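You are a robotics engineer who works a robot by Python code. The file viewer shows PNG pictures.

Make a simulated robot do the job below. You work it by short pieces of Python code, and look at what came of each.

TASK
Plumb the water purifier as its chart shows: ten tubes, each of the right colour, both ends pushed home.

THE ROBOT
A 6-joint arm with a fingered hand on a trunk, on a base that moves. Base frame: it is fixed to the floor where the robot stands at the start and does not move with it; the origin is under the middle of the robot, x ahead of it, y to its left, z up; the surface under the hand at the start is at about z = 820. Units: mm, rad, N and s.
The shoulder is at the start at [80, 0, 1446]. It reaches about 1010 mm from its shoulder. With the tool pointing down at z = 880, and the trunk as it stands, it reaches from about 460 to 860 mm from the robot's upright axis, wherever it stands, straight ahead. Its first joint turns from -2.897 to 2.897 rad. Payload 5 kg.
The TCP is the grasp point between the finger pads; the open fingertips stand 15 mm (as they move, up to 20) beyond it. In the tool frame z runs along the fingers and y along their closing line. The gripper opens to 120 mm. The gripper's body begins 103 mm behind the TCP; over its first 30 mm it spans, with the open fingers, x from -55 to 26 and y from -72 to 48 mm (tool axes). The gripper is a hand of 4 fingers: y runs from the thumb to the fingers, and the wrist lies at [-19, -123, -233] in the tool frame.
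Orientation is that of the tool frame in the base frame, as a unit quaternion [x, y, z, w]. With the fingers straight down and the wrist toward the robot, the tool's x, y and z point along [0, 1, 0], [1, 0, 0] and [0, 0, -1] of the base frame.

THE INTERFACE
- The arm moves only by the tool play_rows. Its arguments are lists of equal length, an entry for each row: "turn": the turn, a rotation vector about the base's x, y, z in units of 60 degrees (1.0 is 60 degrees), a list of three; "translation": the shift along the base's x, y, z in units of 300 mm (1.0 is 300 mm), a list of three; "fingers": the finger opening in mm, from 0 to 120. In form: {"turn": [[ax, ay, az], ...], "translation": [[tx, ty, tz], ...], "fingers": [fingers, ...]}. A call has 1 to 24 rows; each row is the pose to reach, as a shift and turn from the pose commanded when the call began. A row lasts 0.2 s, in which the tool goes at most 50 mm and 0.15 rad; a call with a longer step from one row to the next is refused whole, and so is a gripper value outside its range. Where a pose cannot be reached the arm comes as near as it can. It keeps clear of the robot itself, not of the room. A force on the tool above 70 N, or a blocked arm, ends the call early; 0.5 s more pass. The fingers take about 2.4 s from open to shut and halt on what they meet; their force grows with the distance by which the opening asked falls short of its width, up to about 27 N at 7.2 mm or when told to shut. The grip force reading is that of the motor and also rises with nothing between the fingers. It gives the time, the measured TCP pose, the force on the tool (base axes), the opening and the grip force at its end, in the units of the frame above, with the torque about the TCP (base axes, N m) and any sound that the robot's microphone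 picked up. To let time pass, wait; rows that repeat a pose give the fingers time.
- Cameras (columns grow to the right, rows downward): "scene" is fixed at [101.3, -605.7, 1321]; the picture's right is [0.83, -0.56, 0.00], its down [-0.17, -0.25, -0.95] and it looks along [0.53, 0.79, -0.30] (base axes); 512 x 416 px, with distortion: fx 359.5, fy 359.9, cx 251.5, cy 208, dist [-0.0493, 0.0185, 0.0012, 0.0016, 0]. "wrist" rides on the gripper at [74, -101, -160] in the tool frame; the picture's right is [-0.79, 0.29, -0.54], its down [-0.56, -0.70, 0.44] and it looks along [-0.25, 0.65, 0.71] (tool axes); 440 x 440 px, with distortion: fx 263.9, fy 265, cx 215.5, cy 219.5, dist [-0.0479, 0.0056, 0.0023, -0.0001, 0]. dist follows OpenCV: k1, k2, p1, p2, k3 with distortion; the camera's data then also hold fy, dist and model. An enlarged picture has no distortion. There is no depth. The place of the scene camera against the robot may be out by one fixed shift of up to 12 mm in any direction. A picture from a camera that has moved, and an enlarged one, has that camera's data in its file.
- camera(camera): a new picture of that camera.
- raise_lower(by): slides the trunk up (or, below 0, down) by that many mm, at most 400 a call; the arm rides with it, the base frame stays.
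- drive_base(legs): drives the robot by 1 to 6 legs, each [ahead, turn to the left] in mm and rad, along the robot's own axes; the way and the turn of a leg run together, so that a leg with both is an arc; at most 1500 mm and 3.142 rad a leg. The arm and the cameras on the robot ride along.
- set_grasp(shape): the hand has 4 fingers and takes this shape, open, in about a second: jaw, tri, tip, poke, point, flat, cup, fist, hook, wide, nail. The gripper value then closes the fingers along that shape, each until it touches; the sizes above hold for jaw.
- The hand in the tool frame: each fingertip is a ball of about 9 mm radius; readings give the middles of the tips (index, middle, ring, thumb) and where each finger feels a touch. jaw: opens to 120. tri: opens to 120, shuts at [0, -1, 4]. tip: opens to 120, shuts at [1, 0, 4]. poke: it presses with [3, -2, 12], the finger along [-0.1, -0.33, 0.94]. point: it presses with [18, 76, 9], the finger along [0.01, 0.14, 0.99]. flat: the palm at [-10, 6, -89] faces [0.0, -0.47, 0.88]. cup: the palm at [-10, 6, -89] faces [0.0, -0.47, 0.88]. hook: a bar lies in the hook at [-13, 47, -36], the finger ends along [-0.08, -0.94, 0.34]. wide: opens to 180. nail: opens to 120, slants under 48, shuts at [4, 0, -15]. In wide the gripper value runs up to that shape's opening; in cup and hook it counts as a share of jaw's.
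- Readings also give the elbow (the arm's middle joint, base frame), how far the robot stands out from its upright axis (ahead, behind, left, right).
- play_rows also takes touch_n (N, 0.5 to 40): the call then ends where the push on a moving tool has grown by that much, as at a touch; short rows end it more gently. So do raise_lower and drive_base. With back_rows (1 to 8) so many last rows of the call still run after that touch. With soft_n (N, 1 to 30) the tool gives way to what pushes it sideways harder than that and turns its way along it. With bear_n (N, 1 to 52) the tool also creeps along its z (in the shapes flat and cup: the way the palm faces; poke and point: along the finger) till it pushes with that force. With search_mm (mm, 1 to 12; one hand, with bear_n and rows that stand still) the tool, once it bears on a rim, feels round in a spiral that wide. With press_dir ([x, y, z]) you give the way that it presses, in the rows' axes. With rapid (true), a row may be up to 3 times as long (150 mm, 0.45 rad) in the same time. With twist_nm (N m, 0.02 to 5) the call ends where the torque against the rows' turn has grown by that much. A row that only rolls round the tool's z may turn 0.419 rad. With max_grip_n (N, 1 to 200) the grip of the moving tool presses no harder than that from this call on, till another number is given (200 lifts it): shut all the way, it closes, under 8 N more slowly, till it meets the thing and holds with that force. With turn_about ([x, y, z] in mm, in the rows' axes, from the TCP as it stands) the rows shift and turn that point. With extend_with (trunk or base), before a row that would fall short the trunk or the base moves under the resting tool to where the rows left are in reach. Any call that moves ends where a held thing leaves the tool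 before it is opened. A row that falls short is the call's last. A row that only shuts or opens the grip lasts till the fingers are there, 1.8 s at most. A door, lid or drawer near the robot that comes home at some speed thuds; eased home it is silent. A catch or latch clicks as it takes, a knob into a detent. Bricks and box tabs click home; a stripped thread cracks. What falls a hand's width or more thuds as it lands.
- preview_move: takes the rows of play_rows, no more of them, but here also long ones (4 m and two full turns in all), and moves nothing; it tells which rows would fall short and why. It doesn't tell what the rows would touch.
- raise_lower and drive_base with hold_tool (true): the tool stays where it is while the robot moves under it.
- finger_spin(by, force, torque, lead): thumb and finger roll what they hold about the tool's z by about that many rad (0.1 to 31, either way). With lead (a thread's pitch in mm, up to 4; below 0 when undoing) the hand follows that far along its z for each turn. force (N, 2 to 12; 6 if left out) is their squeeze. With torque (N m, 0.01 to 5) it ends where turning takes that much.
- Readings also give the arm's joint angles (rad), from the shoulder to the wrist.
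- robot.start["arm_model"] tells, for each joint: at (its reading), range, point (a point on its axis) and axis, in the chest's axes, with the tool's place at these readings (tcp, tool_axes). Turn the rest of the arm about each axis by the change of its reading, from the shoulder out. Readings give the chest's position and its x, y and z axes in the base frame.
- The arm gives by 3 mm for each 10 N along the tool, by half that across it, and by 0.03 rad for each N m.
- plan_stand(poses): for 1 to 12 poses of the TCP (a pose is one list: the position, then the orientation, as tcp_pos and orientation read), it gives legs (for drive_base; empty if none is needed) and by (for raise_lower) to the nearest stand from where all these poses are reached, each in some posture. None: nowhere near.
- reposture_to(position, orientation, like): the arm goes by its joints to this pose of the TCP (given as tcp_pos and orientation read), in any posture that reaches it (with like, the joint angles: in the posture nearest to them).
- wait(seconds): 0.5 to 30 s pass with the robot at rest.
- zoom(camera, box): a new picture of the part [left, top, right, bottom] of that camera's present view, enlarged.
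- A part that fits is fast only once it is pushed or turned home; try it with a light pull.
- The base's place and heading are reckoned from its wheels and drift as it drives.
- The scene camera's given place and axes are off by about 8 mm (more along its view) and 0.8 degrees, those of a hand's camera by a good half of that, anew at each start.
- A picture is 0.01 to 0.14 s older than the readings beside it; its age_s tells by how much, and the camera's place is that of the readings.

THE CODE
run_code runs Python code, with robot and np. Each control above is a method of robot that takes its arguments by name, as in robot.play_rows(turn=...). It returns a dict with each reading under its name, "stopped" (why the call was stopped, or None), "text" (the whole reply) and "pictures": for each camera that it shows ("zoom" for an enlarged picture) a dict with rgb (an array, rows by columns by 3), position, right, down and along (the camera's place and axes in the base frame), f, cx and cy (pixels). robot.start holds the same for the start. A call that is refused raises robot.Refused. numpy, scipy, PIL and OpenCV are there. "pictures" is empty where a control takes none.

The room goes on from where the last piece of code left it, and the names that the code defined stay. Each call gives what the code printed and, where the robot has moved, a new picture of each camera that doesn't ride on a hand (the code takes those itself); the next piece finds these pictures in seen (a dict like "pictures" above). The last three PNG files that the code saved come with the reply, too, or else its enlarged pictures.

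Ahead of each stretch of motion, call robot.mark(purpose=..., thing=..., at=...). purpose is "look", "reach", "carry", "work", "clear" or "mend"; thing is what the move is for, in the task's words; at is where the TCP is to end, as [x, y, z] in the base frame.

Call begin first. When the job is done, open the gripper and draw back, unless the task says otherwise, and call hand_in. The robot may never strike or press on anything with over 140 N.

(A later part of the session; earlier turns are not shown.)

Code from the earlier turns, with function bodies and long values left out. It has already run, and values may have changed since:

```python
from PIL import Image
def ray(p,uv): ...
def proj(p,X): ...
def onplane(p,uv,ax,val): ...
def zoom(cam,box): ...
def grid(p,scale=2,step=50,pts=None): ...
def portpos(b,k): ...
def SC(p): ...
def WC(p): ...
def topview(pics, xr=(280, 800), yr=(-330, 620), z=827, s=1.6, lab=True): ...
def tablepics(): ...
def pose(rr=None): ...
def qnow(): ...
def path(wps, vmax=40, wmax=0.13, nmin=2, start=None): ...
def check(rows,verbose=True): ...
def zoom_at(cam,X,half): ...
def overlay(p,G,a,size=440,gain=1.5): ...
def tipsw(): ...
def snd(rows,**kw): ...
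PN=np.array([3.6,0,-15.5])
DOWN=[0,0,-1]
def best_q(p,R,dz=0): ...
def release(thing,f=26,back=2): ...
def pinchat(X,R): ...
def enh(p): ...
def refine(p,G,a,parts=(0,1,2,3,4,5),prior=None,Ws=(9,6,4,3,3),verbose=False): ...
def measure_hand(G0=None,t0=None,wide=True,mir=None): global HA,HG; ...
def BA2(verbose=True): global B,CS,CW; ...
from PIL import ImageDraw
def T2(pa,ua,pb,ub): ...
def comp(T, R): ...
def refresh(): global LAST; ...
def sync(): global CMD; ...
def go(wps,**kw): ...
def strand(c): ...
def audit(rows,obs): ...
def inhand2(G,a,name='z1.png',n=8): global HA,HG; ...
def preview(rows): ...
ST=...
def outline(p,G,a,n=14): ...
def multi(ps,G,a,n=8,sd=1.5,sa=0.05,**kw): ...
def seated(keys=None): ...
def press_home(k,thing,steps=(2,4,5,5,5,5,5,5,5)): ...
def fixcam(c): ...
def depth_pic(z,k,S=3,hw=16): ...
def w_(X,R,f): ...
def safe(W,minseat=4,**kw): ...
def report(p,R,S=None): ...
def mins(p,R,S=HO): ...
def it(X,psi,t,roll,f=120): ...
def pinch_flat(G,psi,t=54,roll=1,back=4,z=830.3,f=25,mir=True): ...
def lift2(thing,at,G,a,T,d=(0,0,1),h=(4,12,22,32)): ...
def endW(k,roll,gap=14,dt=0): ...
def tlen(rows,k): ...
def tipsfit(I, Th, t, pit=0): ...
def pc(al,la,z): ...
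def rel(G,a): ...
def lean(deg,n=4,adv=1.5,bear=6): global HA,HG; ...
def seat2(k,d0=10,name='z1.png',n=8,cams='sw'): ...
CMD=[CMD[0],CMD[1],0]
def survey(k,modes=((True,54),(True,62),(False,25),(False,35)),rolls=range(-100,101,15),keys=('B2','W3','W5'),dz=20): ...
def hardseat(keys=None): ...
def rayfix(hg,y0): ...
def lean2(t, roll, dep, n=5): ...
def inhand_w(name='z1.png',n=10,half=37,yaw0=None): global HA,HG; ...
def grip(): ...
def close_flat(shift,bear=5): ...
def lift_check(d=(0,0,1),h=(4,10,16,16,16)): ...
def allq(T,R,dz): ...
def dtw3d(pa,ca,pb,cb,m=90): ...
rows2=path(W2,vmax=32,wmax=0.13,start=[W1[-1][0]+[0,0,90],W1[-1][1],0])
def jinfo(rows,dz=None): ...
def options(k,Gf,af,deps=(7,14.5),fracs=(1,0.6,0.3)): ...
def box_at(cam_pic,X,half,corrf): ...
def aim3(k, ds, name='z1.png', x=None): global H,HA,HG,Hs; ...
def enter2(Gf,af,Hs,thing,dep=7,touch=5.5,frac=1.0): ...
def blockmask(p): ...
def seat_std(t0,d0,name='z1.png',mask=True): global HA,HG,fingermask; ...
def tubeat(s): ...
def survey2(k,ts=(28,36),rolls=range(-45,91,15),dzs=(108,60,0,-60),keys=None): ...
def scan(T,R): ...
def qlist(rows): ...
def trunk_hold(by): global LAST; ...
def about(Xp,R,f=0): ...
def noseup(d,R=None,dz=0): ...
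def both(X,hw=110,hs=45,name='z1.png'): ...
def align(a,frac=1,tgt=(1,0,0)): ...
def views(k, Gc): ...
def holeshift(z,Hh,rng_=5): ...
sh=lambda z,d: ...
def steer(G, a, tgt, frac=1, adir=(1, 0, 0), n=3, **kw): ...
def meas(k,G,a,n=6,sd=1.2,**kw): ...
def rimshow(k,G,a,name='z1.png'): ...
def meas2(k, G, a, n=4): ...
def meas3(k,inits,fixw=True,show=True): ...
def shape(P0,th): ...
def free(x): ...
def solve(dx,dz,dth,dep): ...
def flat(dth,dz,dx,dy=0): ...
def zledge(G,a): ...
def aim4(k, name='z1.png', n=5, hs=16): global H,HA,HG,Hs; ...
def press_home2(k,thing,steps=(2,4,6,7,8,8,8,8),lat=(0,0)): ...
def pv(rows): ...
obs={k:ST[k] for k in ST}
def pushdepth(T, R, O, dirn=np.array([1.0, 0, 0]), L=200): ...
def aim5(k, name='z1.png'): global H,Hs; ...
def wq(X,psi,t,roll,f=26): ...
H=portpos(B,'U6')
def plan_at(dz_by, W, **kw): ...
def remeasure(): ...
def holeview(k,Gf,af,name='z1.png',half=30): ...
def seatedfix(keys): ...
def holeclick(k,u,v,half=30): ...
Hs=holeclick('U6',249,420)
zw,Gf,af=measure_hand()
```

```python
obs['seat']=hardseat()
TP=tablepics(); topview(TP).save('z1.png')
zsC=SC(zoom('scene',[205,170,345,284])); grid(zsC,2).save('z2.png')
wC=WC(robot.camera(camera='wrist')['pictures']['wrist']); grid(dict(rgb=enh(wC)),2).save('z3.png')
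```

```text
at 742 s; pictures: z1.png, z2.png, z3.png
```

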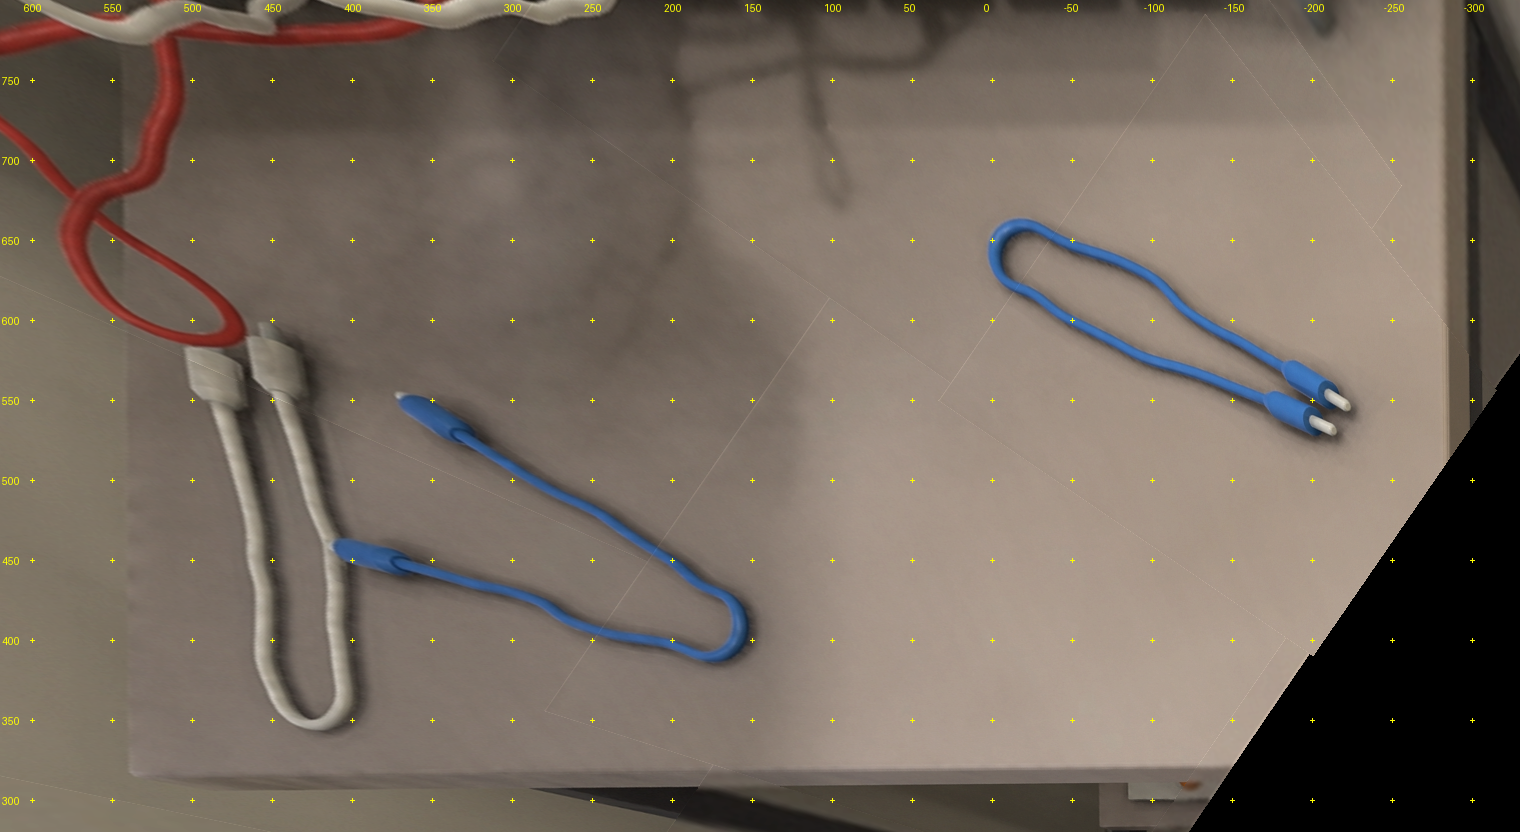

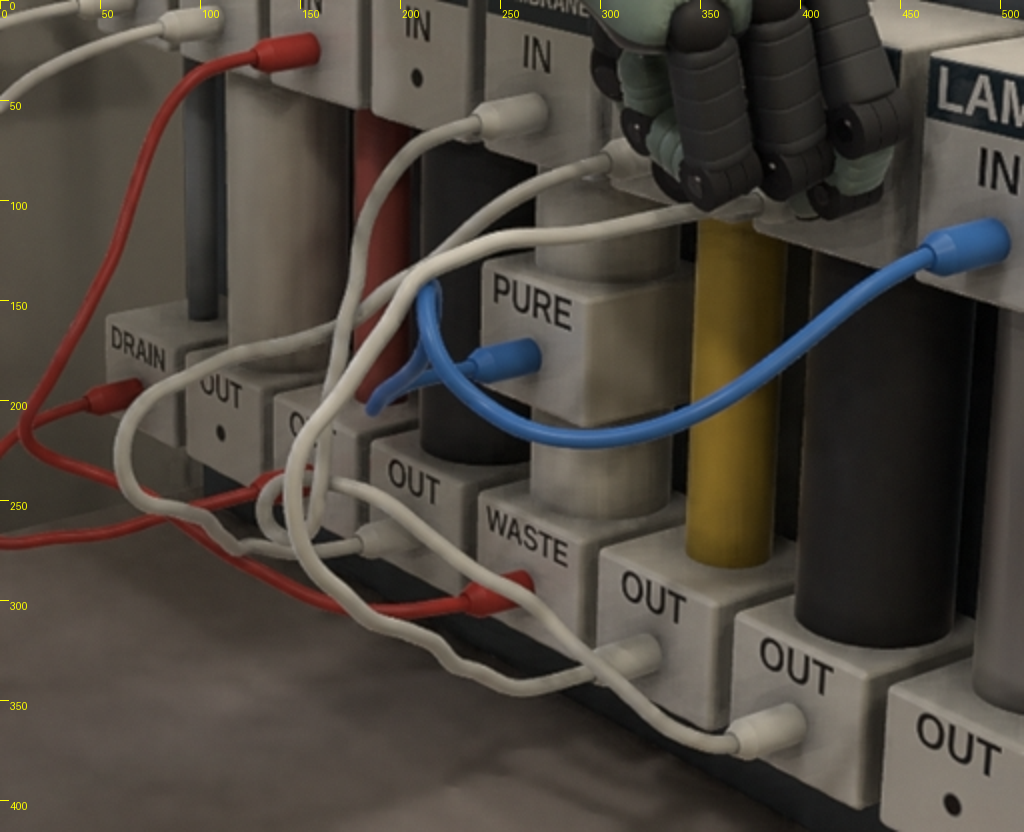

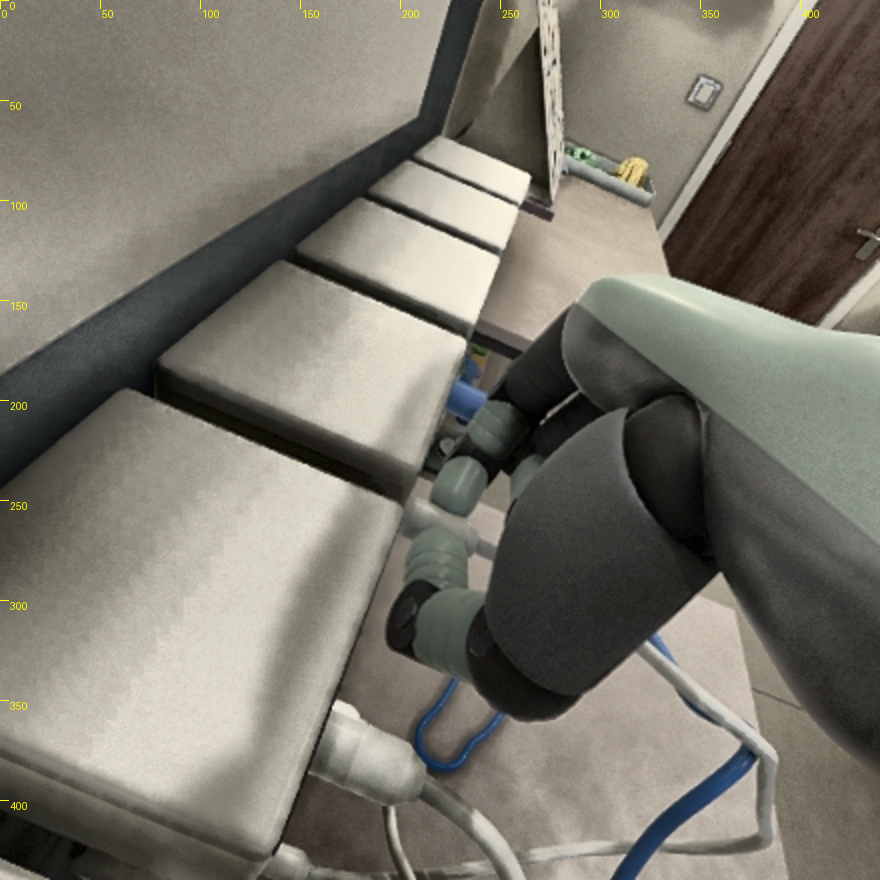

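```python
w4=dtw3d(zsC,[(300,115),(250,120),(215,132),(190,165),(160,215),(146,250),(155,285),(185,308),(225,332),(260,344),(298,335)],wC,[(320,322),(355,352),(385,380),(383,400),(384,418),(360,425),(300,424),(250,430),(200,438),(155,435)]); print(w4[::8].round())
ST['W4']=strand(np.vstack([[[721,28,1110],[680,32,1105]],w4[::3]]))
b2px=[(462,130),(430,152),(390,185),(345,210),(295,218),(250,207),(220,180),(213,148)]; b2y=[-49,-45,-35,-18,5,25,45,60]
b2=np.array([onplane(zsC,u,1,y) for u,y in zip(b2px,b2y)]); print(b2.round()); ST['B2']=strand(np.vstack([b2,[[620,105,1050],[660,158,1012],[720,182,1010]]]))
obs={k:ST[k] for k in ST}; obs['seat']=hardseat()
topview([SC(zoom_at('scene',np.array([640,-20,823.]),30))],xr=(590,690),yr=(-90,40),z=823.3,s=6).save('z1.png')
for X,psi,t in (([650,2,830],156,0),([650,2,830],156,8),([590,-70,930],150,0),([520,-100,1030],110,0),([500,-80,1030],60,0),([490,-50,1030],-10,0),([490,-50,1030],-10,25),([470,-120,960],-10,15),([448,-185,830],-10,0),([448,-185,830],-10,15),([545,15,830],75,27),([483,29,830],111,27)):
    T,R,_=wq(X,psi,t,0); print(X,psi,t,[(dz,q[0][4:],q[1]) for dz in (40,-40,-100) for q in [best_q(T,R,dz)] if q],scan(T,R))
```

```text
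length 364, miss max 4.2
[[ 658.   38. 1108.]
 [ 641.   45. 1107.]
 [ 619.   51. 1104.]
 [ 599.   56. 1094.]
 [ 583.   58. 1074.]
 [ 567.   56. 1056.]
 [ 555.   56. 1034.]
 [ 559.   56. 1008.]
 [ 579.   59.  987.]
 [ 602.   63.  968.]
 [ 627.   72.  949.]
 [ 653.   83.  932.]
 [ 682.   92.  917.]
 [ 712.  100.  910.]]
[[ 723.  -49. 1107.]
 [ 699.  -45. 1096.]
 [ 676.  -35. 1076.]
 [ 655.  -18. 1059.]
 [ 634.    5. 1051.]
 [ 613.   25. 1057.]
 [ 604.   45. 1071.]
 [ 609.   60. 1088.]]
[650, 2, 830] 156 0 [(40, [-1.31, -1.51], 0.69), (-40, [-1.52, -1.35], 0.48), (-100, [-1.66, -1.25], 0.35)] {'W5': '3(12)', 'W4': '26(4)', 'seat': '1(12)'}
[650, 2, 830] 156 8 [(40, [-1.34, -1.52], 0.63), (-40, [-1.58, -1.33], 0.43), (-100, [-1.72, -1.22], 0.29)] {'W5': '1(12)', 'seat': '-3(12)'}
[590, -70, 930] 150 0 [(40, [-1.66, -1.32], 0.34), (-40, [-1.84, -1.19], 0.17), (-100, [-1.96, -1.09], 0.05)] {}
[520, -100, 1030] 110 0 [(40, [-1.69, -0.63], 0.31), (-40, [-1.91, -0.52], 0.09), (-100, [-2.08, -0.42], -0.07)] {}
[500, -80, 1030] 60 0 [(40, [-1.6, 0.32], 0.28), (-40, [-1.87, 0.25], 0.14), (-100, [-2.08, 0.19], -0.08)] {}
[490, -50, 1030] -10 0 [(40, [-2.24, 1.44], -0.23), (-40, [-2.38, 1.2], -0.38), (-100, [-2.47, 0.98], -0.46)] {}
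[490, -50, 1030] -10 25 [(40, [-1.91, 1.8], 0.09), (-40, [-2.08, 1.59], -0.07), (-100, [-2.2, 1.39], -0.19)] {}
[470, -120, 960] -10 15 [(40, [-1.79, 1.66], 0.22), (-40, [-1.97, 1.49], 0.03), (-100, [-2.11, 1.33], -0.1)] {}
[448, -185, 830] -10 0 [(40, [-1.6, 1.57], 0.41), (-40, [-1.79, 1.42], 0.22), (-100, [-1.92, 1.31], 0.08)] {}
[448, -185, 830] -10 15 [(40, [-1.36, 1.75], 0.64), (-40, [-1.55, 1.61], 0.46), (-100, [-1.69, 1.5], 0.31)] {}
[545, 15, 830] 75 27 [(40, [-0.84, 0.01], 0.94), (-40, [-1.05, 0.13], 0.69), (-100, [-1.22, 0.21], 0.53)] {}
[483, 29, 830] 111 27 [(40, [-1.31, -0.7], 0.7), (-40, [-1.48, -0.54], 0.52), (-100, [-1.61, -0.42], 0.39)] {}
at 742 s; pictures: z1.png
```

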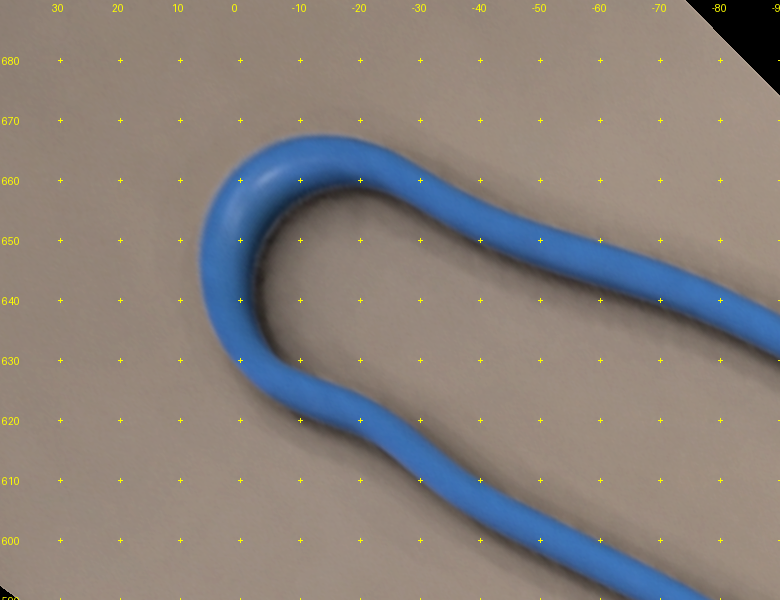

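```python
p_,R_=pose(); q0=qnow(); print(q0)
Xa=np.array([652,0.8,830.]); Ea=wq(Xa+[-6,-12,32],158,0,0,20); print(best_q(Ea[0],Ea[1],95))
Wa=[(p_-24*R_[:,2]+[-6,0,0],R_,26),wq([660,-5,1160],15,24,-4),wq([590,-95,1130],55,22,0),wq([575,-135,1010],110,10,0,22),wq([600,-95,905],148,2,0,20),Ea]
rows=path(Wa); check(rows); audit(rows[2:],obs); print(jinfo(rows),pv(rows))
def Wflip(dz=0): return [wq(np.array(X)+[0,0,dz],*o,0) for X,o in (([640,-20,860],(156,0,0)),([590,-85,945],(140,0,0)),([535,-100,1025],(90,8,0)),([510,-65,1035],(30,18,0)),([500,-75,1015],(-5,24,0)),([480,-135,940],(-10,18,0)),([465,-175,870],(-10,10,0)),([462,-185,832],(-10,6,0)))]
sub=lambda W,n:[r for r in path(W)][::n]
full=Wa+[wq(Xa,158,0,0,20)]+Wflip()
r_=path(full); check(r_); print(pv(r_)); audit(r_[len(rows):],obs)
```

```text
[-0.3   0.58  1.32 -0.86 -1.76  1.72]
([0.24, 0.53, 0.76, 0.67, -1.27, -1.63], 0.73)
rows 28 ik True joint margin 0.19 max dq 0.25 q [ 0.24  0.53  0.77  0.67 -1.27 -1.62] clear table/board/wall [ 34.  15. 393.]
audit (mm,row,part) {'B2': (37, 25, 15), 'W3': (25, 0, 5), 'W5': (14, 25, 26), 'R1': (285, 25, 3), 'R2': (131, 25, 3), 'W2': (261, 0, 17), 'W4': (19, 0, 1), 'seat': (16, 0, 1)} forearm low 1041
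(np.float64(0.24501137432941533), np.float64(1.2728460318975945)) every row is in reach
rows 59 ik True joint margin 0.19 max dq 0.25 q [ 0.16 -0.02  1.45 -0.66 -1.39  1.73] clear table/board/wall [  4.  15. 393.]
every row is in reach
audit (mm,row,part) {'B2': (39, 3, 4), 'W3': (145, 0, 4), 'W5': (18, 0, 4), 'R1': (289, 0, 3), 'R2': (136, 0, 3), 'W2': (376, 24, 17), 'W4': (33, 0, 4), 'seat': (21, 0, 12)} forearm low 1003
at 742 s; pictures: scene
```

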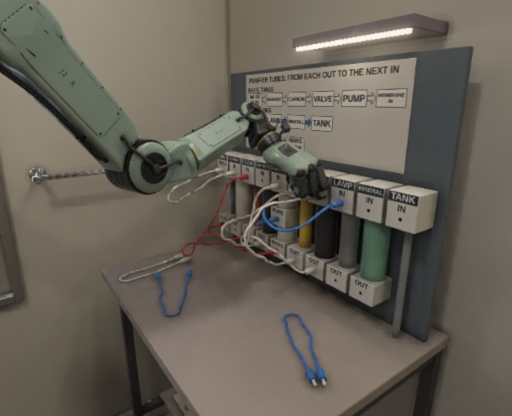

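```python
release('white plug in PUMP IN')
p_,R_=pose()
Wa=[(p_-24*R_[:,2]+[-6,0,0],R_,26),wq([660,-5,1160],22,22,-4),wq([590,-95,1130],66,18,0),wq([575,-135,1010],112,10,0,22),wq([600,-95,905],144,3,0,20),Ea]
rows=path(Wa,vmax=48,wmax=0.145); check(rows); audit(rows[2:],obs); print(pv(rows))
robot.mark(purpose='reach',thing='bend of the right-hand blue tube, to turn the tube end for end',at=pinchat(Xa,Ea[1]).tolist())
rr=go(Wa,vmax=48,wmax=0.145)
zw=WC(zoom_at('wrist',np.array([650,-10,823.]),55)); topview([zw],xr=(590,690),yr=(-90,40),z=823.3,s=6).save('z1.png'); Image.fromarray(enh(zw)).save('z2.png')
```

```text
rows 23 ik True joint margin 0.20 max dq 0.21 q [ 0.24  0.53  0.76  0.67 -1.27 -1.63] clear table/board/wall [ 34.  16. 392.]
audit (mm,row,part) {'B2': (37, 20, 15), 'W3': (62, 0, 5), 'W5': (14, 20, 26), 'R1': (285, 20, 3), 'R2': (131, 20, 3), 'W2': (326, 0, 18), 'W4': (29, 20, 4), 'seat': (19, 20, 21)} forearm low 1041
every row is in reach
rows 23 ik True joint margin 0.20 max dq 0.21 q [ 0.24  0.53  0.76  0.67 -1.27 -1.63] clear table/board/wall [ 34.  16. 392.]
t 748.6 {'stopped': None, 'tcp_pos': [647.7, -13.7, 848.0], 'wrist_force': [0.1, -0.1, -1.4], 'ft_torque': [0.01, 0.01, 0.0], 'finger_gap': 20.5, 'grasp_force': 0.0} tips [3.0, 19.6, -15.1] [2.4, -19.8, -17.0]
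   joints allow a turn about the tool's z of: [2.967, -0.175]
settled by [ 1.49  1.26 -1.52]
at 749 s; pictures: scene, z1.png, z2.png
```

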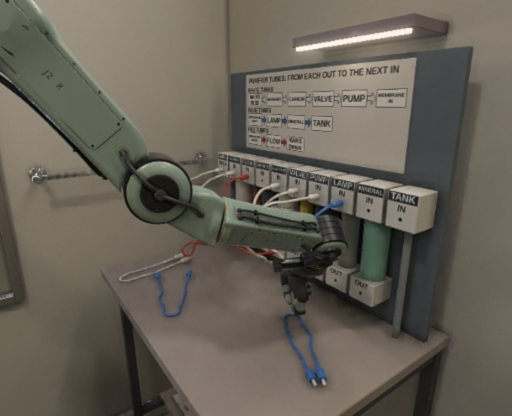

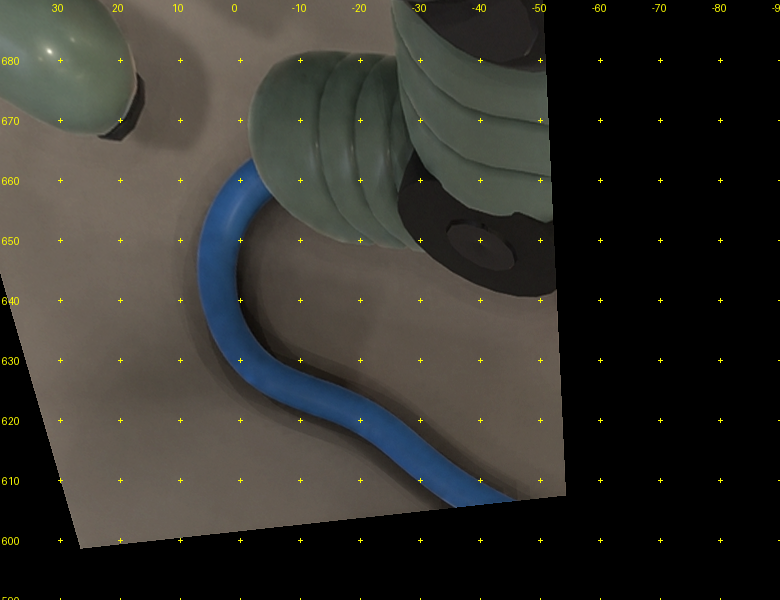

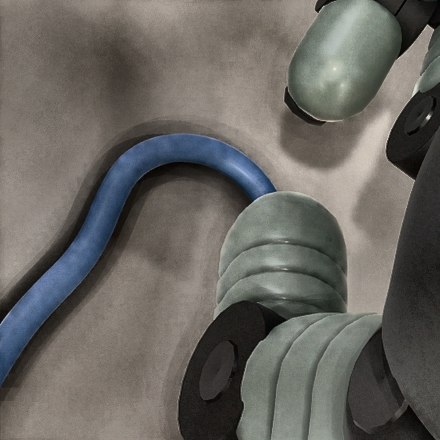

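```python
Xa=np.array([650.5,2.6,829.8]); Tg,Rg,_=wq(Xa,158,0,0,20); Tc,Rc=comp(Tg,Rg); print(scan(Tg,Rg))
rr=go([(Tc+[0,0,12],Rc,20),(Tc+[0,0,0.8],Rc,20)],vmax=13); print(tipsw())
rr=snd([(CMD[0],CMD[1],20)]*2+[(CMD[0],CMD[1],0)]*2,bear_n=4,press_dir=DOWN,max_grip_n=8)
rr=snd([(CMD[0]+[0,0,h],CMD[1],0) for h in (4,11,20,28)],max_grip_n=200); sync()
zw,zs=both(pose()[0],hw=70,hs=40)
```

```text
{'W5': '1(12)', 'W4': '25(4)', 'seat': '-0(12)'}
rows 5 ik True joint margin 0.44 max dq 0.08 q [ 0.22  0.63  0.48  0.72 -1.11 -1.73] clear table/board/wall [  3.  30. 620.]
t 750.2 {'stopped': None, 'tcp_pos': [650.7, -0.2, 815.0], 'wrist_force': [-0.4, -0.1, -0.4], 'ft_torque': [0.03, -0.03, 0.0], 'finger_gap': 20.5, 'grasp_force': 0.0} tips [3.0, 19.6, -15.1] [2.4, -19.8, -17.0]
   joints allow a turn about the tool's z of: [2.793, 0.0]
settled by [1.3  0.6  0.74]
[[656.5   19.6  830.98]
 [642.32 -17.17 832.6 ]]
t 752.3 {'stopped': None, 'tcp_pos': [651.1, 0.7, 814.3], 'wrist_force': [-1.1, 2.2, 6.6], 'ft_torque': [0.02, 0.02, -0.04], 'finger_gap': 0.0, 'grasp_force': 7.5} tips [6.2, 7.2, -14.6] [2.8, -11.6, -16.5]
   mean force: [0.01, 1.11, 3.08] | touch: [[10.1, 4.9, -5.9], -, -, -] | joints allow a turn about the tool's z of: [2.618, 0.0]
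t 753.7 {'stopped': None, 'tcp_pos': [650.9, -0.1, 840.4], 'wrist_force': [0.6, 0.2, 0.2], 'ft_torque': [-0.02, 0.02, -0.02], 'finger_gap': 0.0, 'grasp_force': 27.6} tips [6.8, 6.0, -13.6] [2.4, -11.9, -14.9]
   joints allow a turn about the tool's z of: [2.967, -0.175]
at 754 s; pictures: scene, z1.png
```

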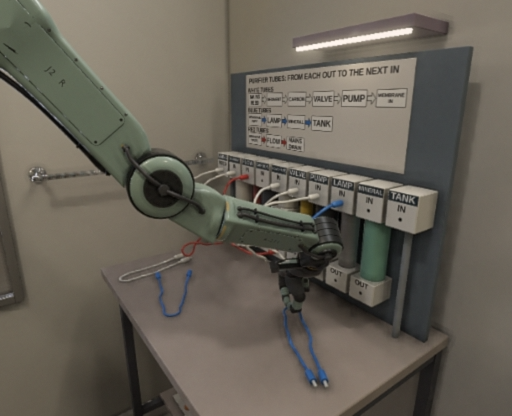

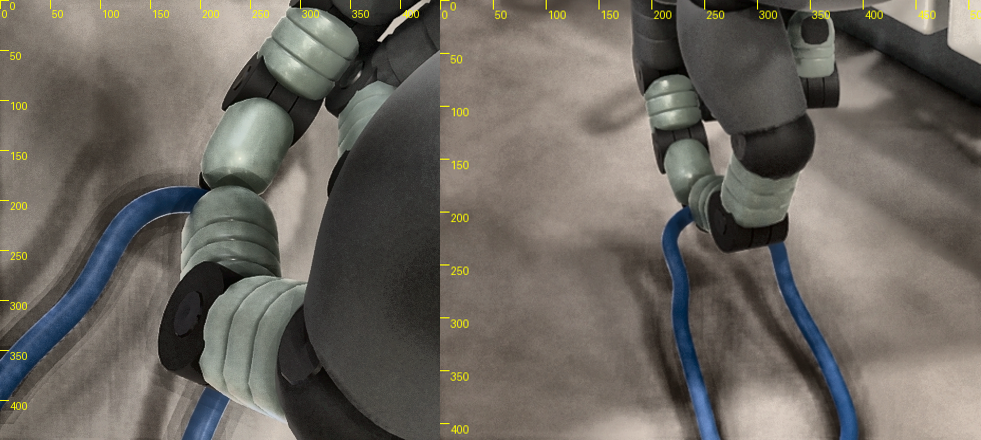

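```python
robot.mark(purpose='carry',thing='right-hand blue tube, laid end for end so that its plugs can be pinched',at=[462,-185,816])
W=[wq([625,-45,905],148,0,0,0),wq([575,-100,990],122,4,0,0),wq([530,-90,1050],80,10,0,0)]
rows=safe(W,vmax=32,wmax=0.11); audit(rows,obs); print(pv(rows)); rr=go(W,vmax=32,wmax=0.11)
zs=SC(zoom('scene',[170,220,410,415])); grid(zs,2).save('z1.png'); wB=WC(robot.camera(camera='wrist')['pictures']['wrist']); grid(dict(rgb=enh(wB)),2).save('z2.png')
```

```text
rows 16 ik True joint margin 0.47 max dq 0.15 q [ 0.38 -0.03  2.1   0.26 -1.45 -0.1 ] clear table/board/wall [ 36.  37. 631.]
seated plugs 10.3 board 36.9
audit (mm,row,part) {'B2': (27, 4, 4), 'W3': (137, 0, 4), 'W5': (12, 0, 26), 'R1': (282, 0, 3), 'R2': (128, 0, 3), 'W2': (384, 0, 4), 'W4': (26, 0, 4), 'seat': (19, 0, 21)} forearm low 1041
every row is in reach
rows 16 ik True joint margin 0.47 max dq 0.15 q [ 0.38 -0.03  2.1   0.26 -1.45 -0.1 ] clear table/board/wall [ 36.  37. 631.]
t 757.3 {'stopped': None, 'tcp_pos': [529.7, -90.1, 1035.6], 'wrist_force': [-0.3, 0.7, 0.0], 'ft_torque': [0.01, -0.03, -0.02], 'finger_gap': 0.0, 'grasp_force': 26.9} tips [6.8, 6.0, -13.6] [2.4, -11.9, -14.9]
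   joints allow a turn about the tool's z of: [1.396, -1.396]
settled by [ 1.54  0.42 -0.52]
at 757 s; pictures: scene, z1.png, z2.png
```

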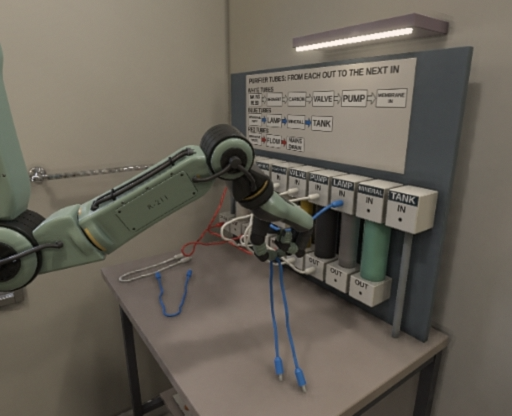

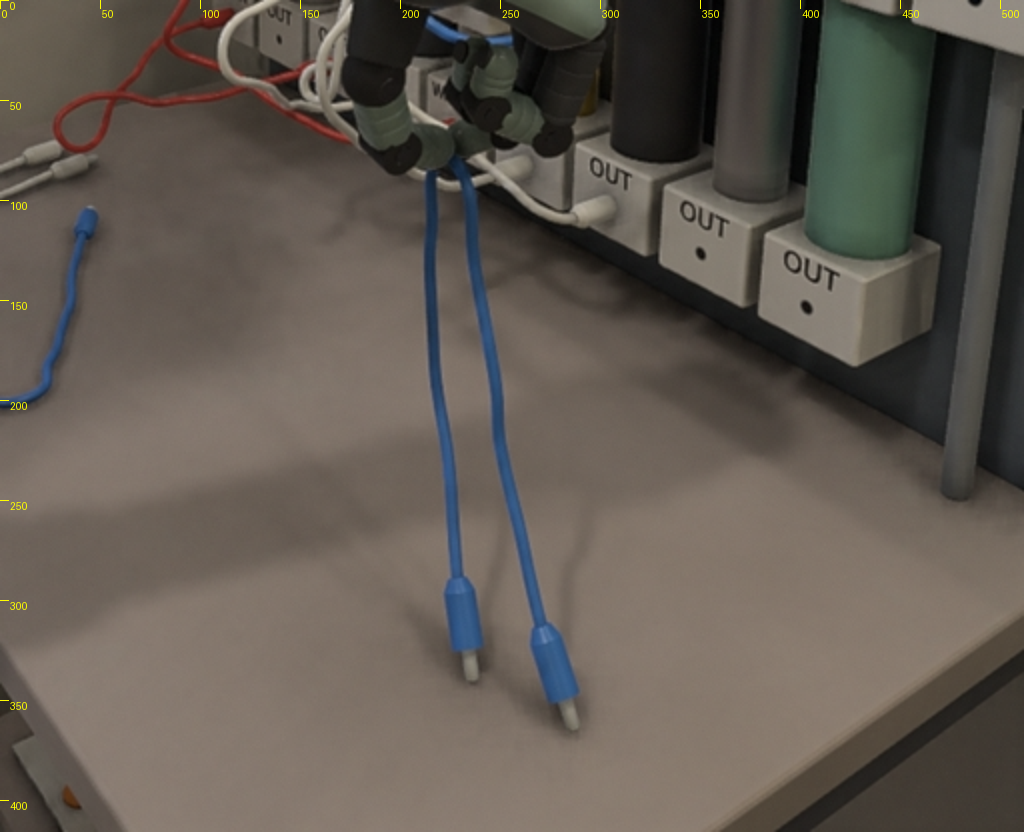

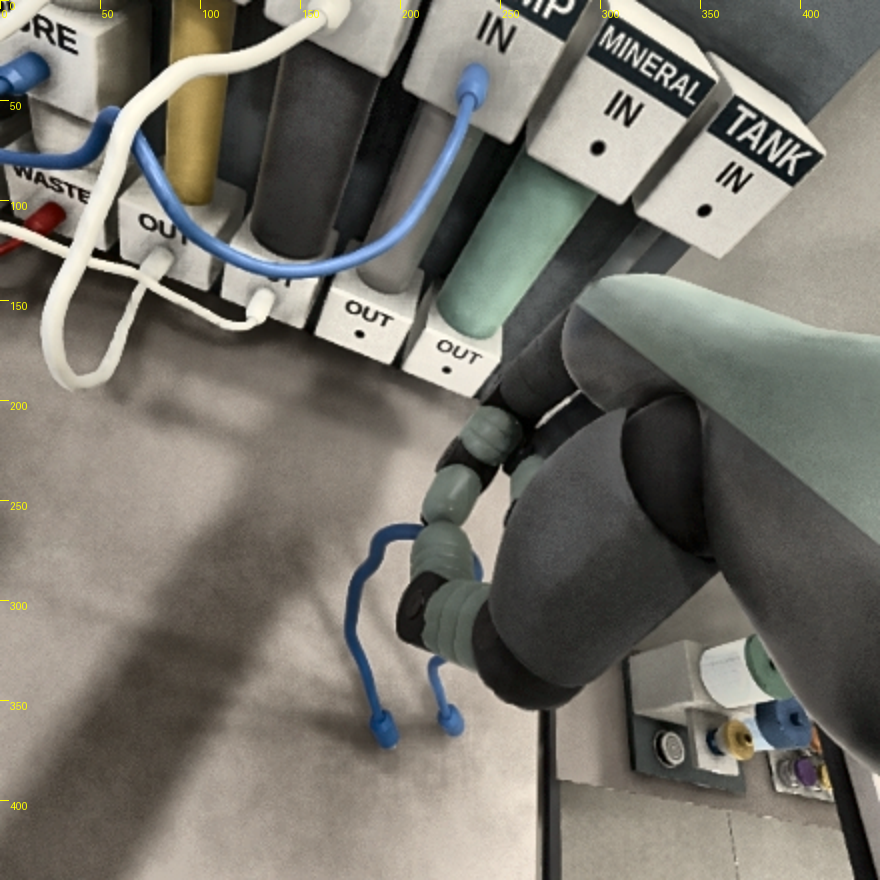

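```python
print(T2(zs,(232,305),wB,(192,365)),T2(zs,(278,332),wB,(226,360)))
for u in ((236,339),(287,363)): print(onplane(zs,u,2,821).round())
b2=dtw3d(zsC,[(462,130),(430,152),(390,185),(345,210),(295,218),(250,207),(220,180),(213,148)],wB,[(234,55),(225,80),(205,110),(180,130),(145,136),(110,127),(85,105),(68,70)]); print(b2[::10].round())
ST['B2']=strand(np.vstack([b2[::3],[[620,105,1050],[660,158,1012],[720,182,1010]]])); obs['B2']=ST['B2']
p_,R_=pose(); print(p_+R_@PN)
```

```text
[ 497.4 -145.2  843.6    1. ] [ 512.2 -192.7  840.9    0.2]
[ 491. -161.  821.]
[ 510. -208.  821.]
length 206, miss max 2.7
[[ 720.  -50. 1106.]
 [ 697.  -50. 1099.]
 [ 677.  -48. 1087.]
 [ 659.  -42. 1076.]
 [ 641.  -34. 1067.]
 [ 626.  -21. 1061.]
 [ 612.   -3. 1059.]
 [ 600.   14. 1064.]
 [ 598.   31. 1070.]
 [ 599.   43. 1080.]
 [ 603.   51. 1091.]]
[ 531.43  -88.81 1050.97]
at 757 s; pictures: none, as the robot has not moved
```

```python
W1_=[wq([510,-50,1088],52,18,0,0),wq([492,5,1098],24,25,0,0)]
W2_=[wq([496,-3,1080],18,25,0,0),wq([518,-30,1064],10,24,0,0),wq([512,-90,1022],0,22,0,0),wq([492,-155,945],-8,16,0,0),wq([474,-192,875],-11,10,0,0),wq([468,-203,834],-12,6,0,0)]
rows=path(W1_+W2_,vmax=28); check(rows); audit(rows,obs); print(pv(rows)); qlist(rows[::3])
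```

```text
rows 23 ik True joint margin 0.22 max dq 0.22 q [ 0.19  0.02  1.41 -0.66 -1.38  1.73] clear table/board/wall [  6. 158. 493.]
audit (mm,row,part) {'B2': (74, 10, 5), 'W3': (162, 9, 5), 'W5': (180, 10, 5), 'R1': (394, 9, 5), 'R2': (278, 10, 5), 'W2': (381, 9, 18), 'W4': (55, 10, 5), 'seat': (136, 0, 3)} forearm low 1005
every row is in reach
[ 528.  -87. 1039.] [ 0.37 -0.05  2.13  0.24 -1.45 -0.03] 0.44
[ 514.  -58. 1068.] [ 0.22 -0.13  2.28  0.   -1.44  0.45] 0.29
[ 500.  -11. 1080.] [-0.1  -0.2   2.35 -0.38 -1.5   1.06] 0.22
[ 505.   -9. 1059.] [-0.27 -0.15  2.23 -0.65 -1.63  1.53] 0.34
[ 517.  -75. 1018.] [-0.13 -0.1   2.06 -0.68 -1.62  1.64] 0.39
[ 502. -132.  961.] [ 0.   -0.09  1.9  -0.67 -1.56  1.68] 0.45
[ 482. -176.  894.] [ 0.12 -0.06  1.7  -0.66 -1.47  1.7 ] 0.53
[ 467. -201.  827.] [ 0.19  0.    1.45 -0.66 -1.39  1.73] 0.61
at 757 s; pictures: scene
```

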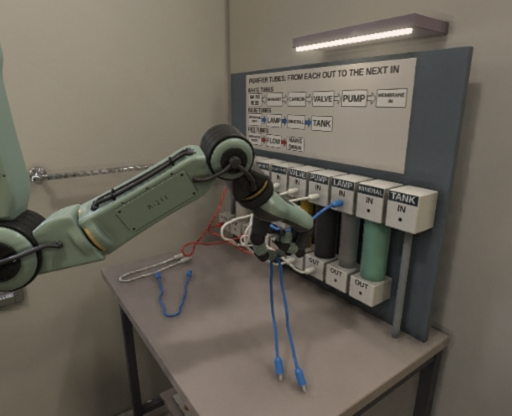

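```python
W1_=[wq([510,-50,1090],48,18,0,0),wq([492,5,1098],14,25,0,0)]; rows=safe(W1_,vmax=20,wmax=0.11); print(pv(rows))
rr=go(W1_,vmax=20,wmax=0.11)
zs=SC(zoom('scene',[150,190,370,369])); grid(zs,2).save('z1.png'); wB=WC(robot.camera(camera='wrist')['pictures']['wrist']); grid(dict(rgb=enh(wB)),2).save('z2.png')
```

```text
rows 13 ik True joint margin 0.23 max dq 0.16 q [-0.34 -0.13  2.28 -0.7  -1.74  1.55] clear table/board/wall [226. 158. 475.]
seated plugs 123.4 board 157.8
every row is in reach
rows 13 ik True joint margin 0.23 max dq 0.16 q [-0.34 -0.13  2.28 -0.7  -1.74  1.55] clear table/board/wall [226. 158. 475.]
t 760.4 {'stopped': None, 'tcp_pos': [495.1, 4.8, 1083.3], 'wrist_force': [0.1, -0.1, 0.7], 'ft_torque': [0.02, 0.01, 0.0], 'finger_gap': 0.0, 'grasp_force': 26.4} tips [6.8, 6.0, -13.6] [2.3, -11.7, -15.2]
   joints allow a turn about the tool's z of: [0.349, -0.349]
settled by [ 1.06  0.54 -0.04]
at 762 s; pictures: scene, z1.png, z2.png
```

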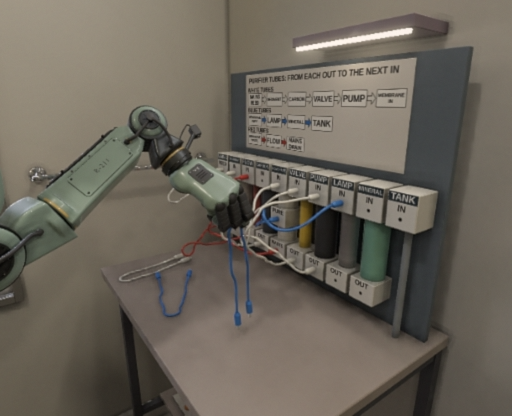

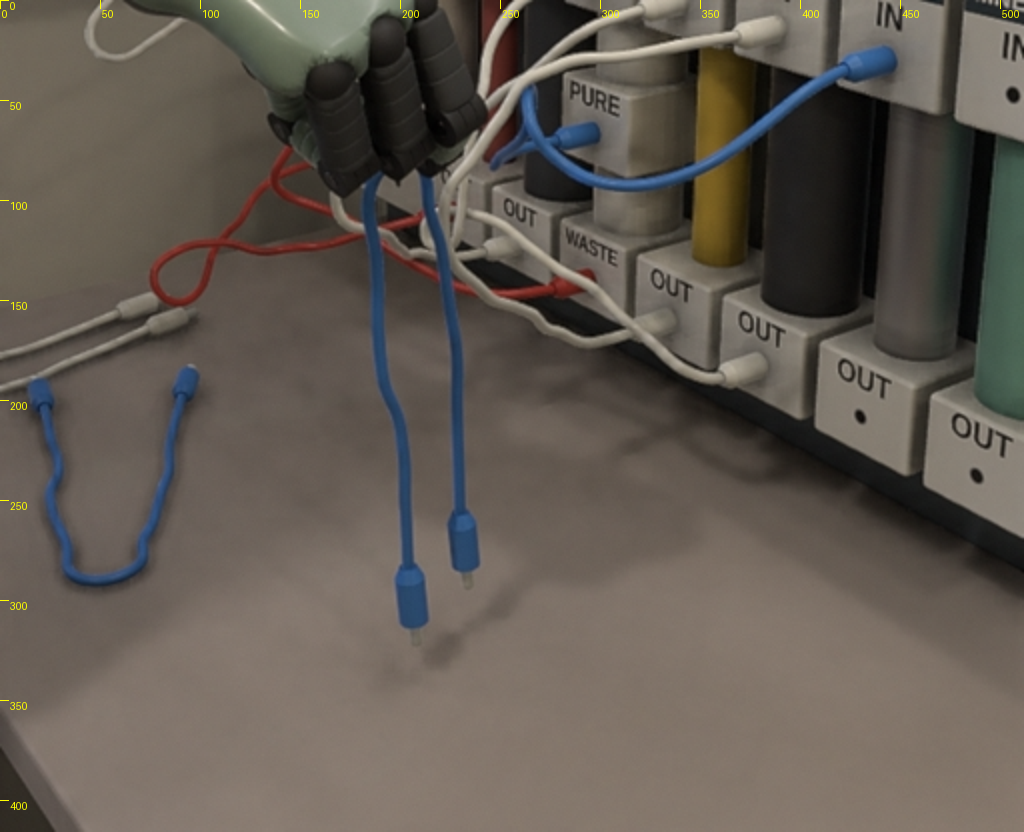

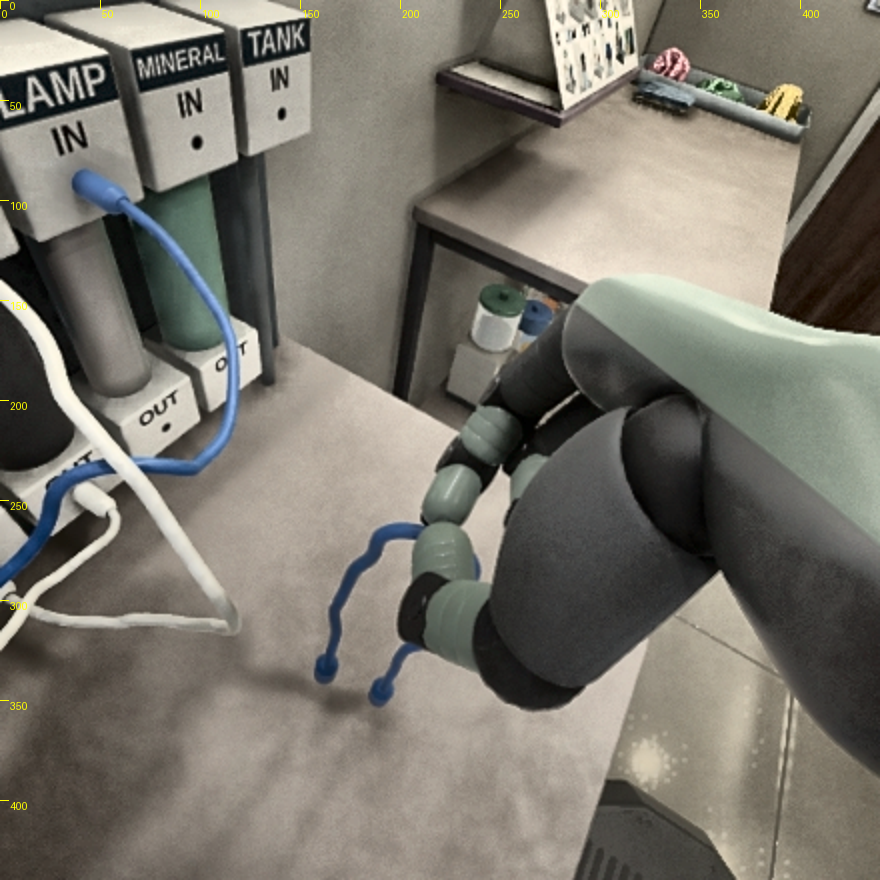

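```python
A_=T2(zs,(205.5,299),wB,(190,346)); B_=T2(zs,(232,271),wB,(162.5,334)); print(A_,B_)
print(onplane(zs,(208,323),1,A_[1]).round(),onplane(zs,(234,294),1,B_[1]).round())
```

```text
[500.    4.7 862.6   0.1] [539.2  15.9 874.3   0.2]
[502.   5. 834.] [541.  16. 847.]
at 762 s; pictures: none, as the robot has not moved
```

```python
W2_=[wq([474,20,1091],14,25,0,0),wq([473,19,1082],14,25,0,0),wq([500,8,1073],12,25,0,0),wq([504,-25,1056],8,24,0,0),wq([498,-85,1014],0,22,0,0),wq([484,-145,940],-8,16,0,0),wq([470,-182,872],-11,10,0,0),wq([465,-196,836],-12,6,0,0)]
rows=path(W2_,vmax=20,wmax=0.1); check(rows); audit(rows,obs); print(pv(rows))
rows=path(W2_[:4],vmax=11,wmax=0.1)[:-1]
rows2=path(W2_[4:],vmax=26,wmax=0.1,start=W2_[3]); allr=rows+rows2; print(len(allr)); assert check(allr) and len(allr)<=24
rr=snd(allr); refresh()
TP=tablepics(); topview(TP,xr=(350,720),yr=(-300,200),s=2).save('z1.png'); wB=WC(robot.camera(camera='wrist')['pictures']['wrist']); grid(dict(rgb=enh(wB)),2).save('z2.png')
```

```text
rows 22 ik True joint margin 0.25 max dq 0.07 q [ 0.18  0.    1.43 -0.66 -1.4   1.74] clear table/board/wall [  8. 200. 460.]
audit (mm,row,part) {'B2': (82, 16, 18), 'W3': (147, 3, 5), 'W5': (172, 3, 5), 'R1': (379, 3, 5), 'R2': (271, 3, 5), 'W2': (364, 3, 18), 'W4': (58, 4, 5), 'seat': (177, 16, 18)} forearm low 1007
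every row is in reach
25
rows 25 ik True joint margin 0.25 max dq 0.08 q [ 0.18  0.    1.43 -0.66 -1.4   1.74] clear table/board/wall [  8. 200. 460.]
Traceback (most recent call last):
  File "code435", line 4, in <module>
    rows2=path(W2_[4:],vmax=26,wmax=0.1,start=W2_[3]); allr=rows+rows2; print(len(allr)); assert check(allr) and len(allr)<=24
                                                                                                 ^^^^^^^^^^^^^^^^^^^^^^^^^^^^^
AssertionError
at 762 s; pictures: scene
```

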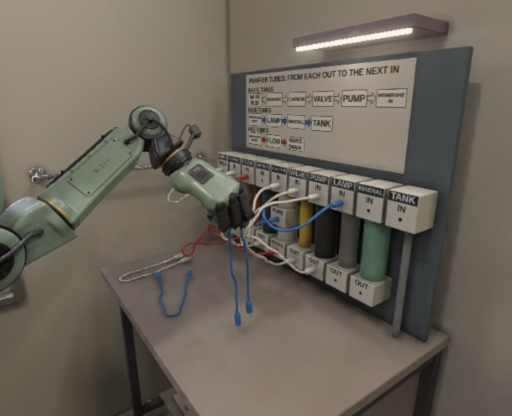

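```python
rows2=path(W2_[4:],vmax=30,wmax=0.1,start=W2_[3]); allr=rows+rows2; print(len(allr)); assert check(allr) and len(allr)<=24
rr=snd(allr); refresh()
TP=tablepics(); topview(TP,xr=(350,720),yr=(-300,200),s=2).save('z1.png'); wB=WC(robot.camera(camera='wrist')['pictures']['wrist']); grid(dict(rgb=enh(wB)),2).save('z2.png')
```

```text
23
rows 23 ik True joint margin 0.25 max dq 0.10 q [ 0.18  0.    1.43 -0.66 -1.4   1.74] clear table/board/wall [  8. 200. 460.]
t 766.6 {'stopped': None, 'tcp_pos': [463.2, -196.7, 820.7], 'wrist_force': [-0.1, 0.4, 1.0], 'ft_torque': [0.0, -0.01, -0.03], 'finger_gap': 0.0, 'grasp_force': 27.3} tips [6.8, 6.0, -13.6] [2.3, -11.7, -15.2]
   joints allow a turn about the tool's z of: [1.571, -4.189]
at 767 s; pictures: scene, z1.png, z2.png
```

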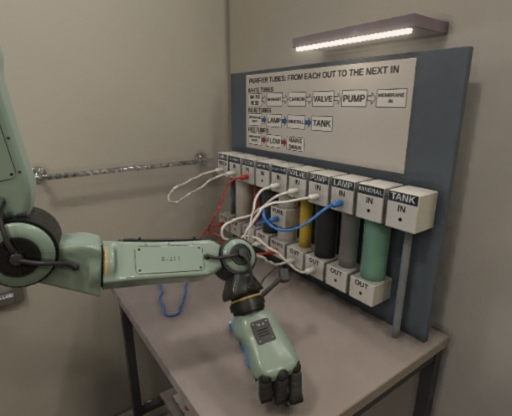

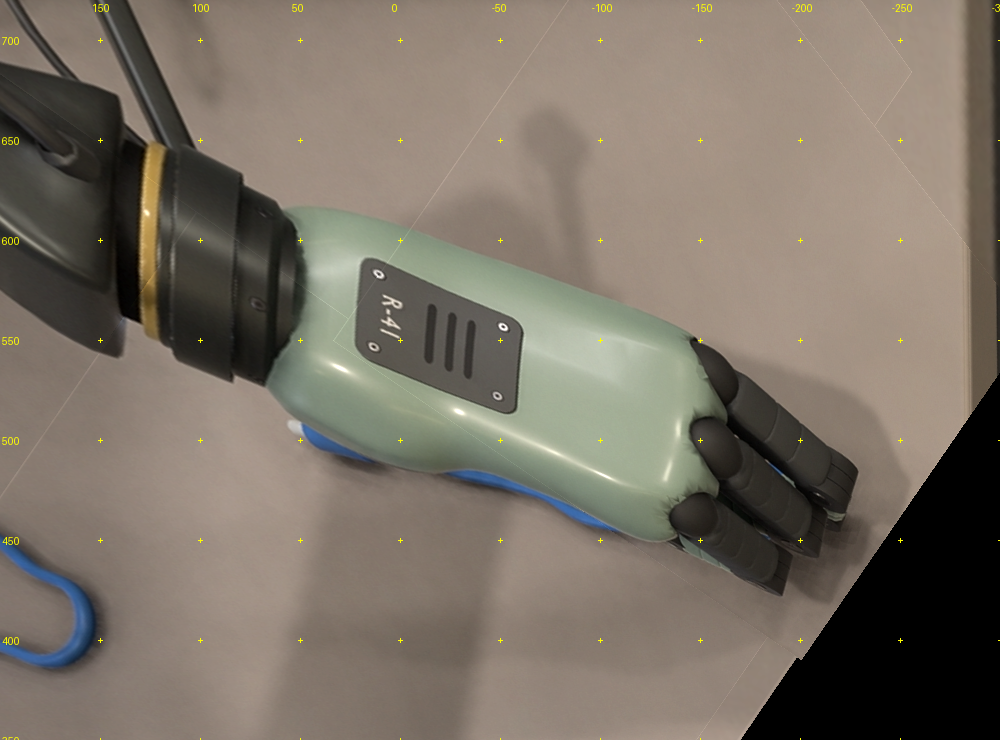

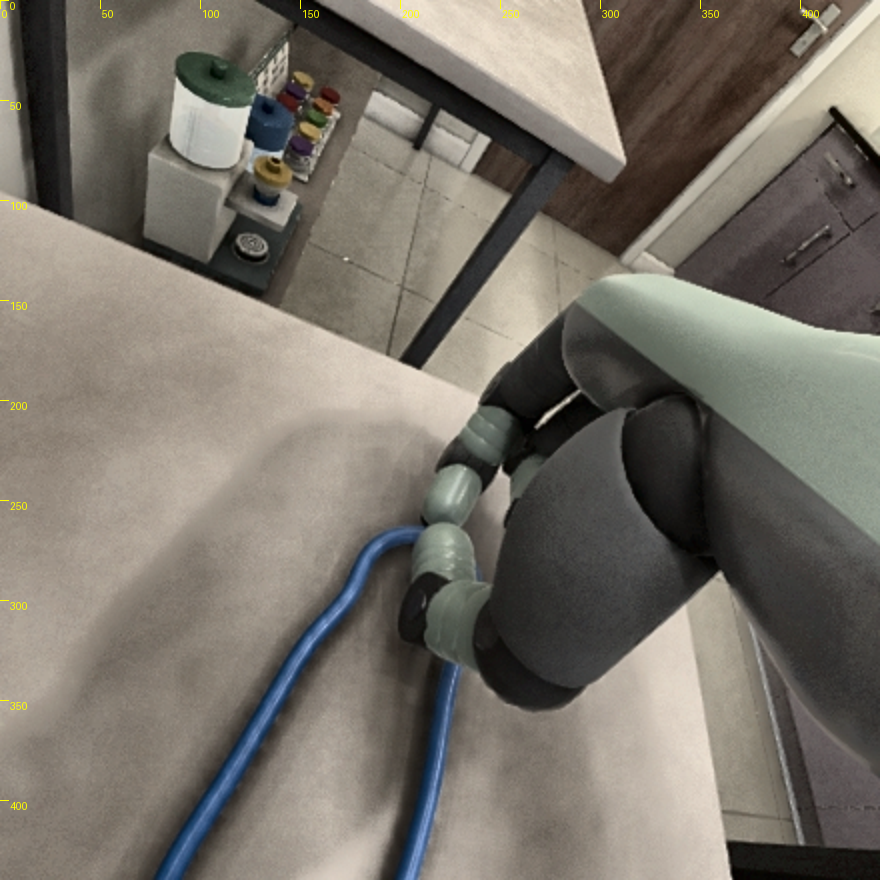

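```python
for u in ((170,300),(140,340),(110,390),(82,436),(222,360),(205,436)): print(onplane(wB,u,2,824).round())
robot.mark(purpose='clear',thing='bend of the blue tube',at=[470,-190,860])
rr=snd([(CMD[0]-[0,0,2],CMD[1],20)]*2,quiet=True)
W=[(CMD[0]+[0,0,22],CMD[1],20),wq([505,-130,890],15,16,0,24),wq([555,-20,895],62,27,0,26)]
rows=safe(W); audit(rows,obs); print(pv(rows)); print(pv(path(W+[wq([565,5,830],62,27,0,26)])))
```

```text
[ 497. -163.  824.]
[ 509. -137.  824.]
[ 517. -112.  824.]
[524. -93. 824.]
[ 456. -136.  824.]
[462. -98. 824.]
rows 13 ik True joint margin 0.57 max dq 0.20 q [ 0.21 -0.14  1.67  0.26 -0.78  0.32] clear table/board/wall [ 24. 141. 605.]
seated plugs 125.3 board 141.2
audit (mm,row,part) {'B2': (82, 4, 18), 'W3': (177, 8, 18), 'W5': (124, 12, 2), 'R1': (371, 12, 5), 'R2': (234, 12, 0), 'W2': (399, 12, 18), 'W4': (73, 5, 18), 'seat': (135, 12, 3)} forearm low 1020
every row is in reach
every row is in reach
at 768 s; pictures: scene
```

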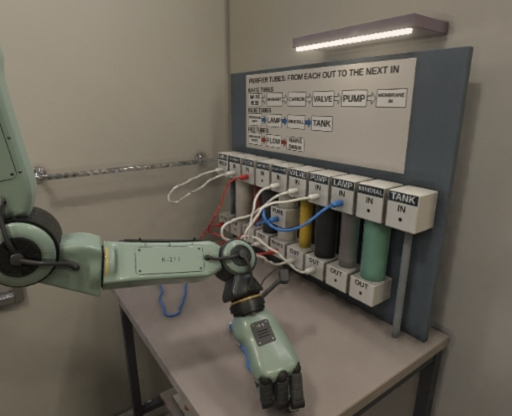

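```python
robot.mark(purpose='reach',thing='blue tube for LAMP OUT to MINERAL IN: first plug',at=[560,5,815])
W[-1]=wq([562,-22,885],66,27,0,26)
rr=go(W)
wB=WC(robot.camera(camera='wrist')['pictures']['wrist']); grid(dict(rgb=enh(wB)),2).save('z2.png'); topview(tablepics(),xr=(350,720),yr=(-300,200),s=2).save('z1.png')
```

```text
rows 14 ik True joint margin 0.57 max dq 0.20 q [ 0.24 -0.11  1.6   0.36 -0.79  0.17] clear table/board/wall [ 23. 132. 605.]
t 770.7 {'stopped': None, 'tcp_pos': [563.9, -17.3, 871.2], 'wrist_force': [0.8, 0.4, 0.3], 'ft_torque': [0.03, 0.03, -0.01], 'finger_gap': 25.6, 'grasp_force': 0.1} tips [4.0, 21.5, -15.0] [2.8, -22.8, -16.4]
   joints allow a turn about the tool's z of: [2.967, -2.793]
settled by [ 0.15  1.25 -1.19]
pose off by [0.5  2.45 0.46] -> resync
at 771 s; pictures: scene, z2.png, z1.png
```

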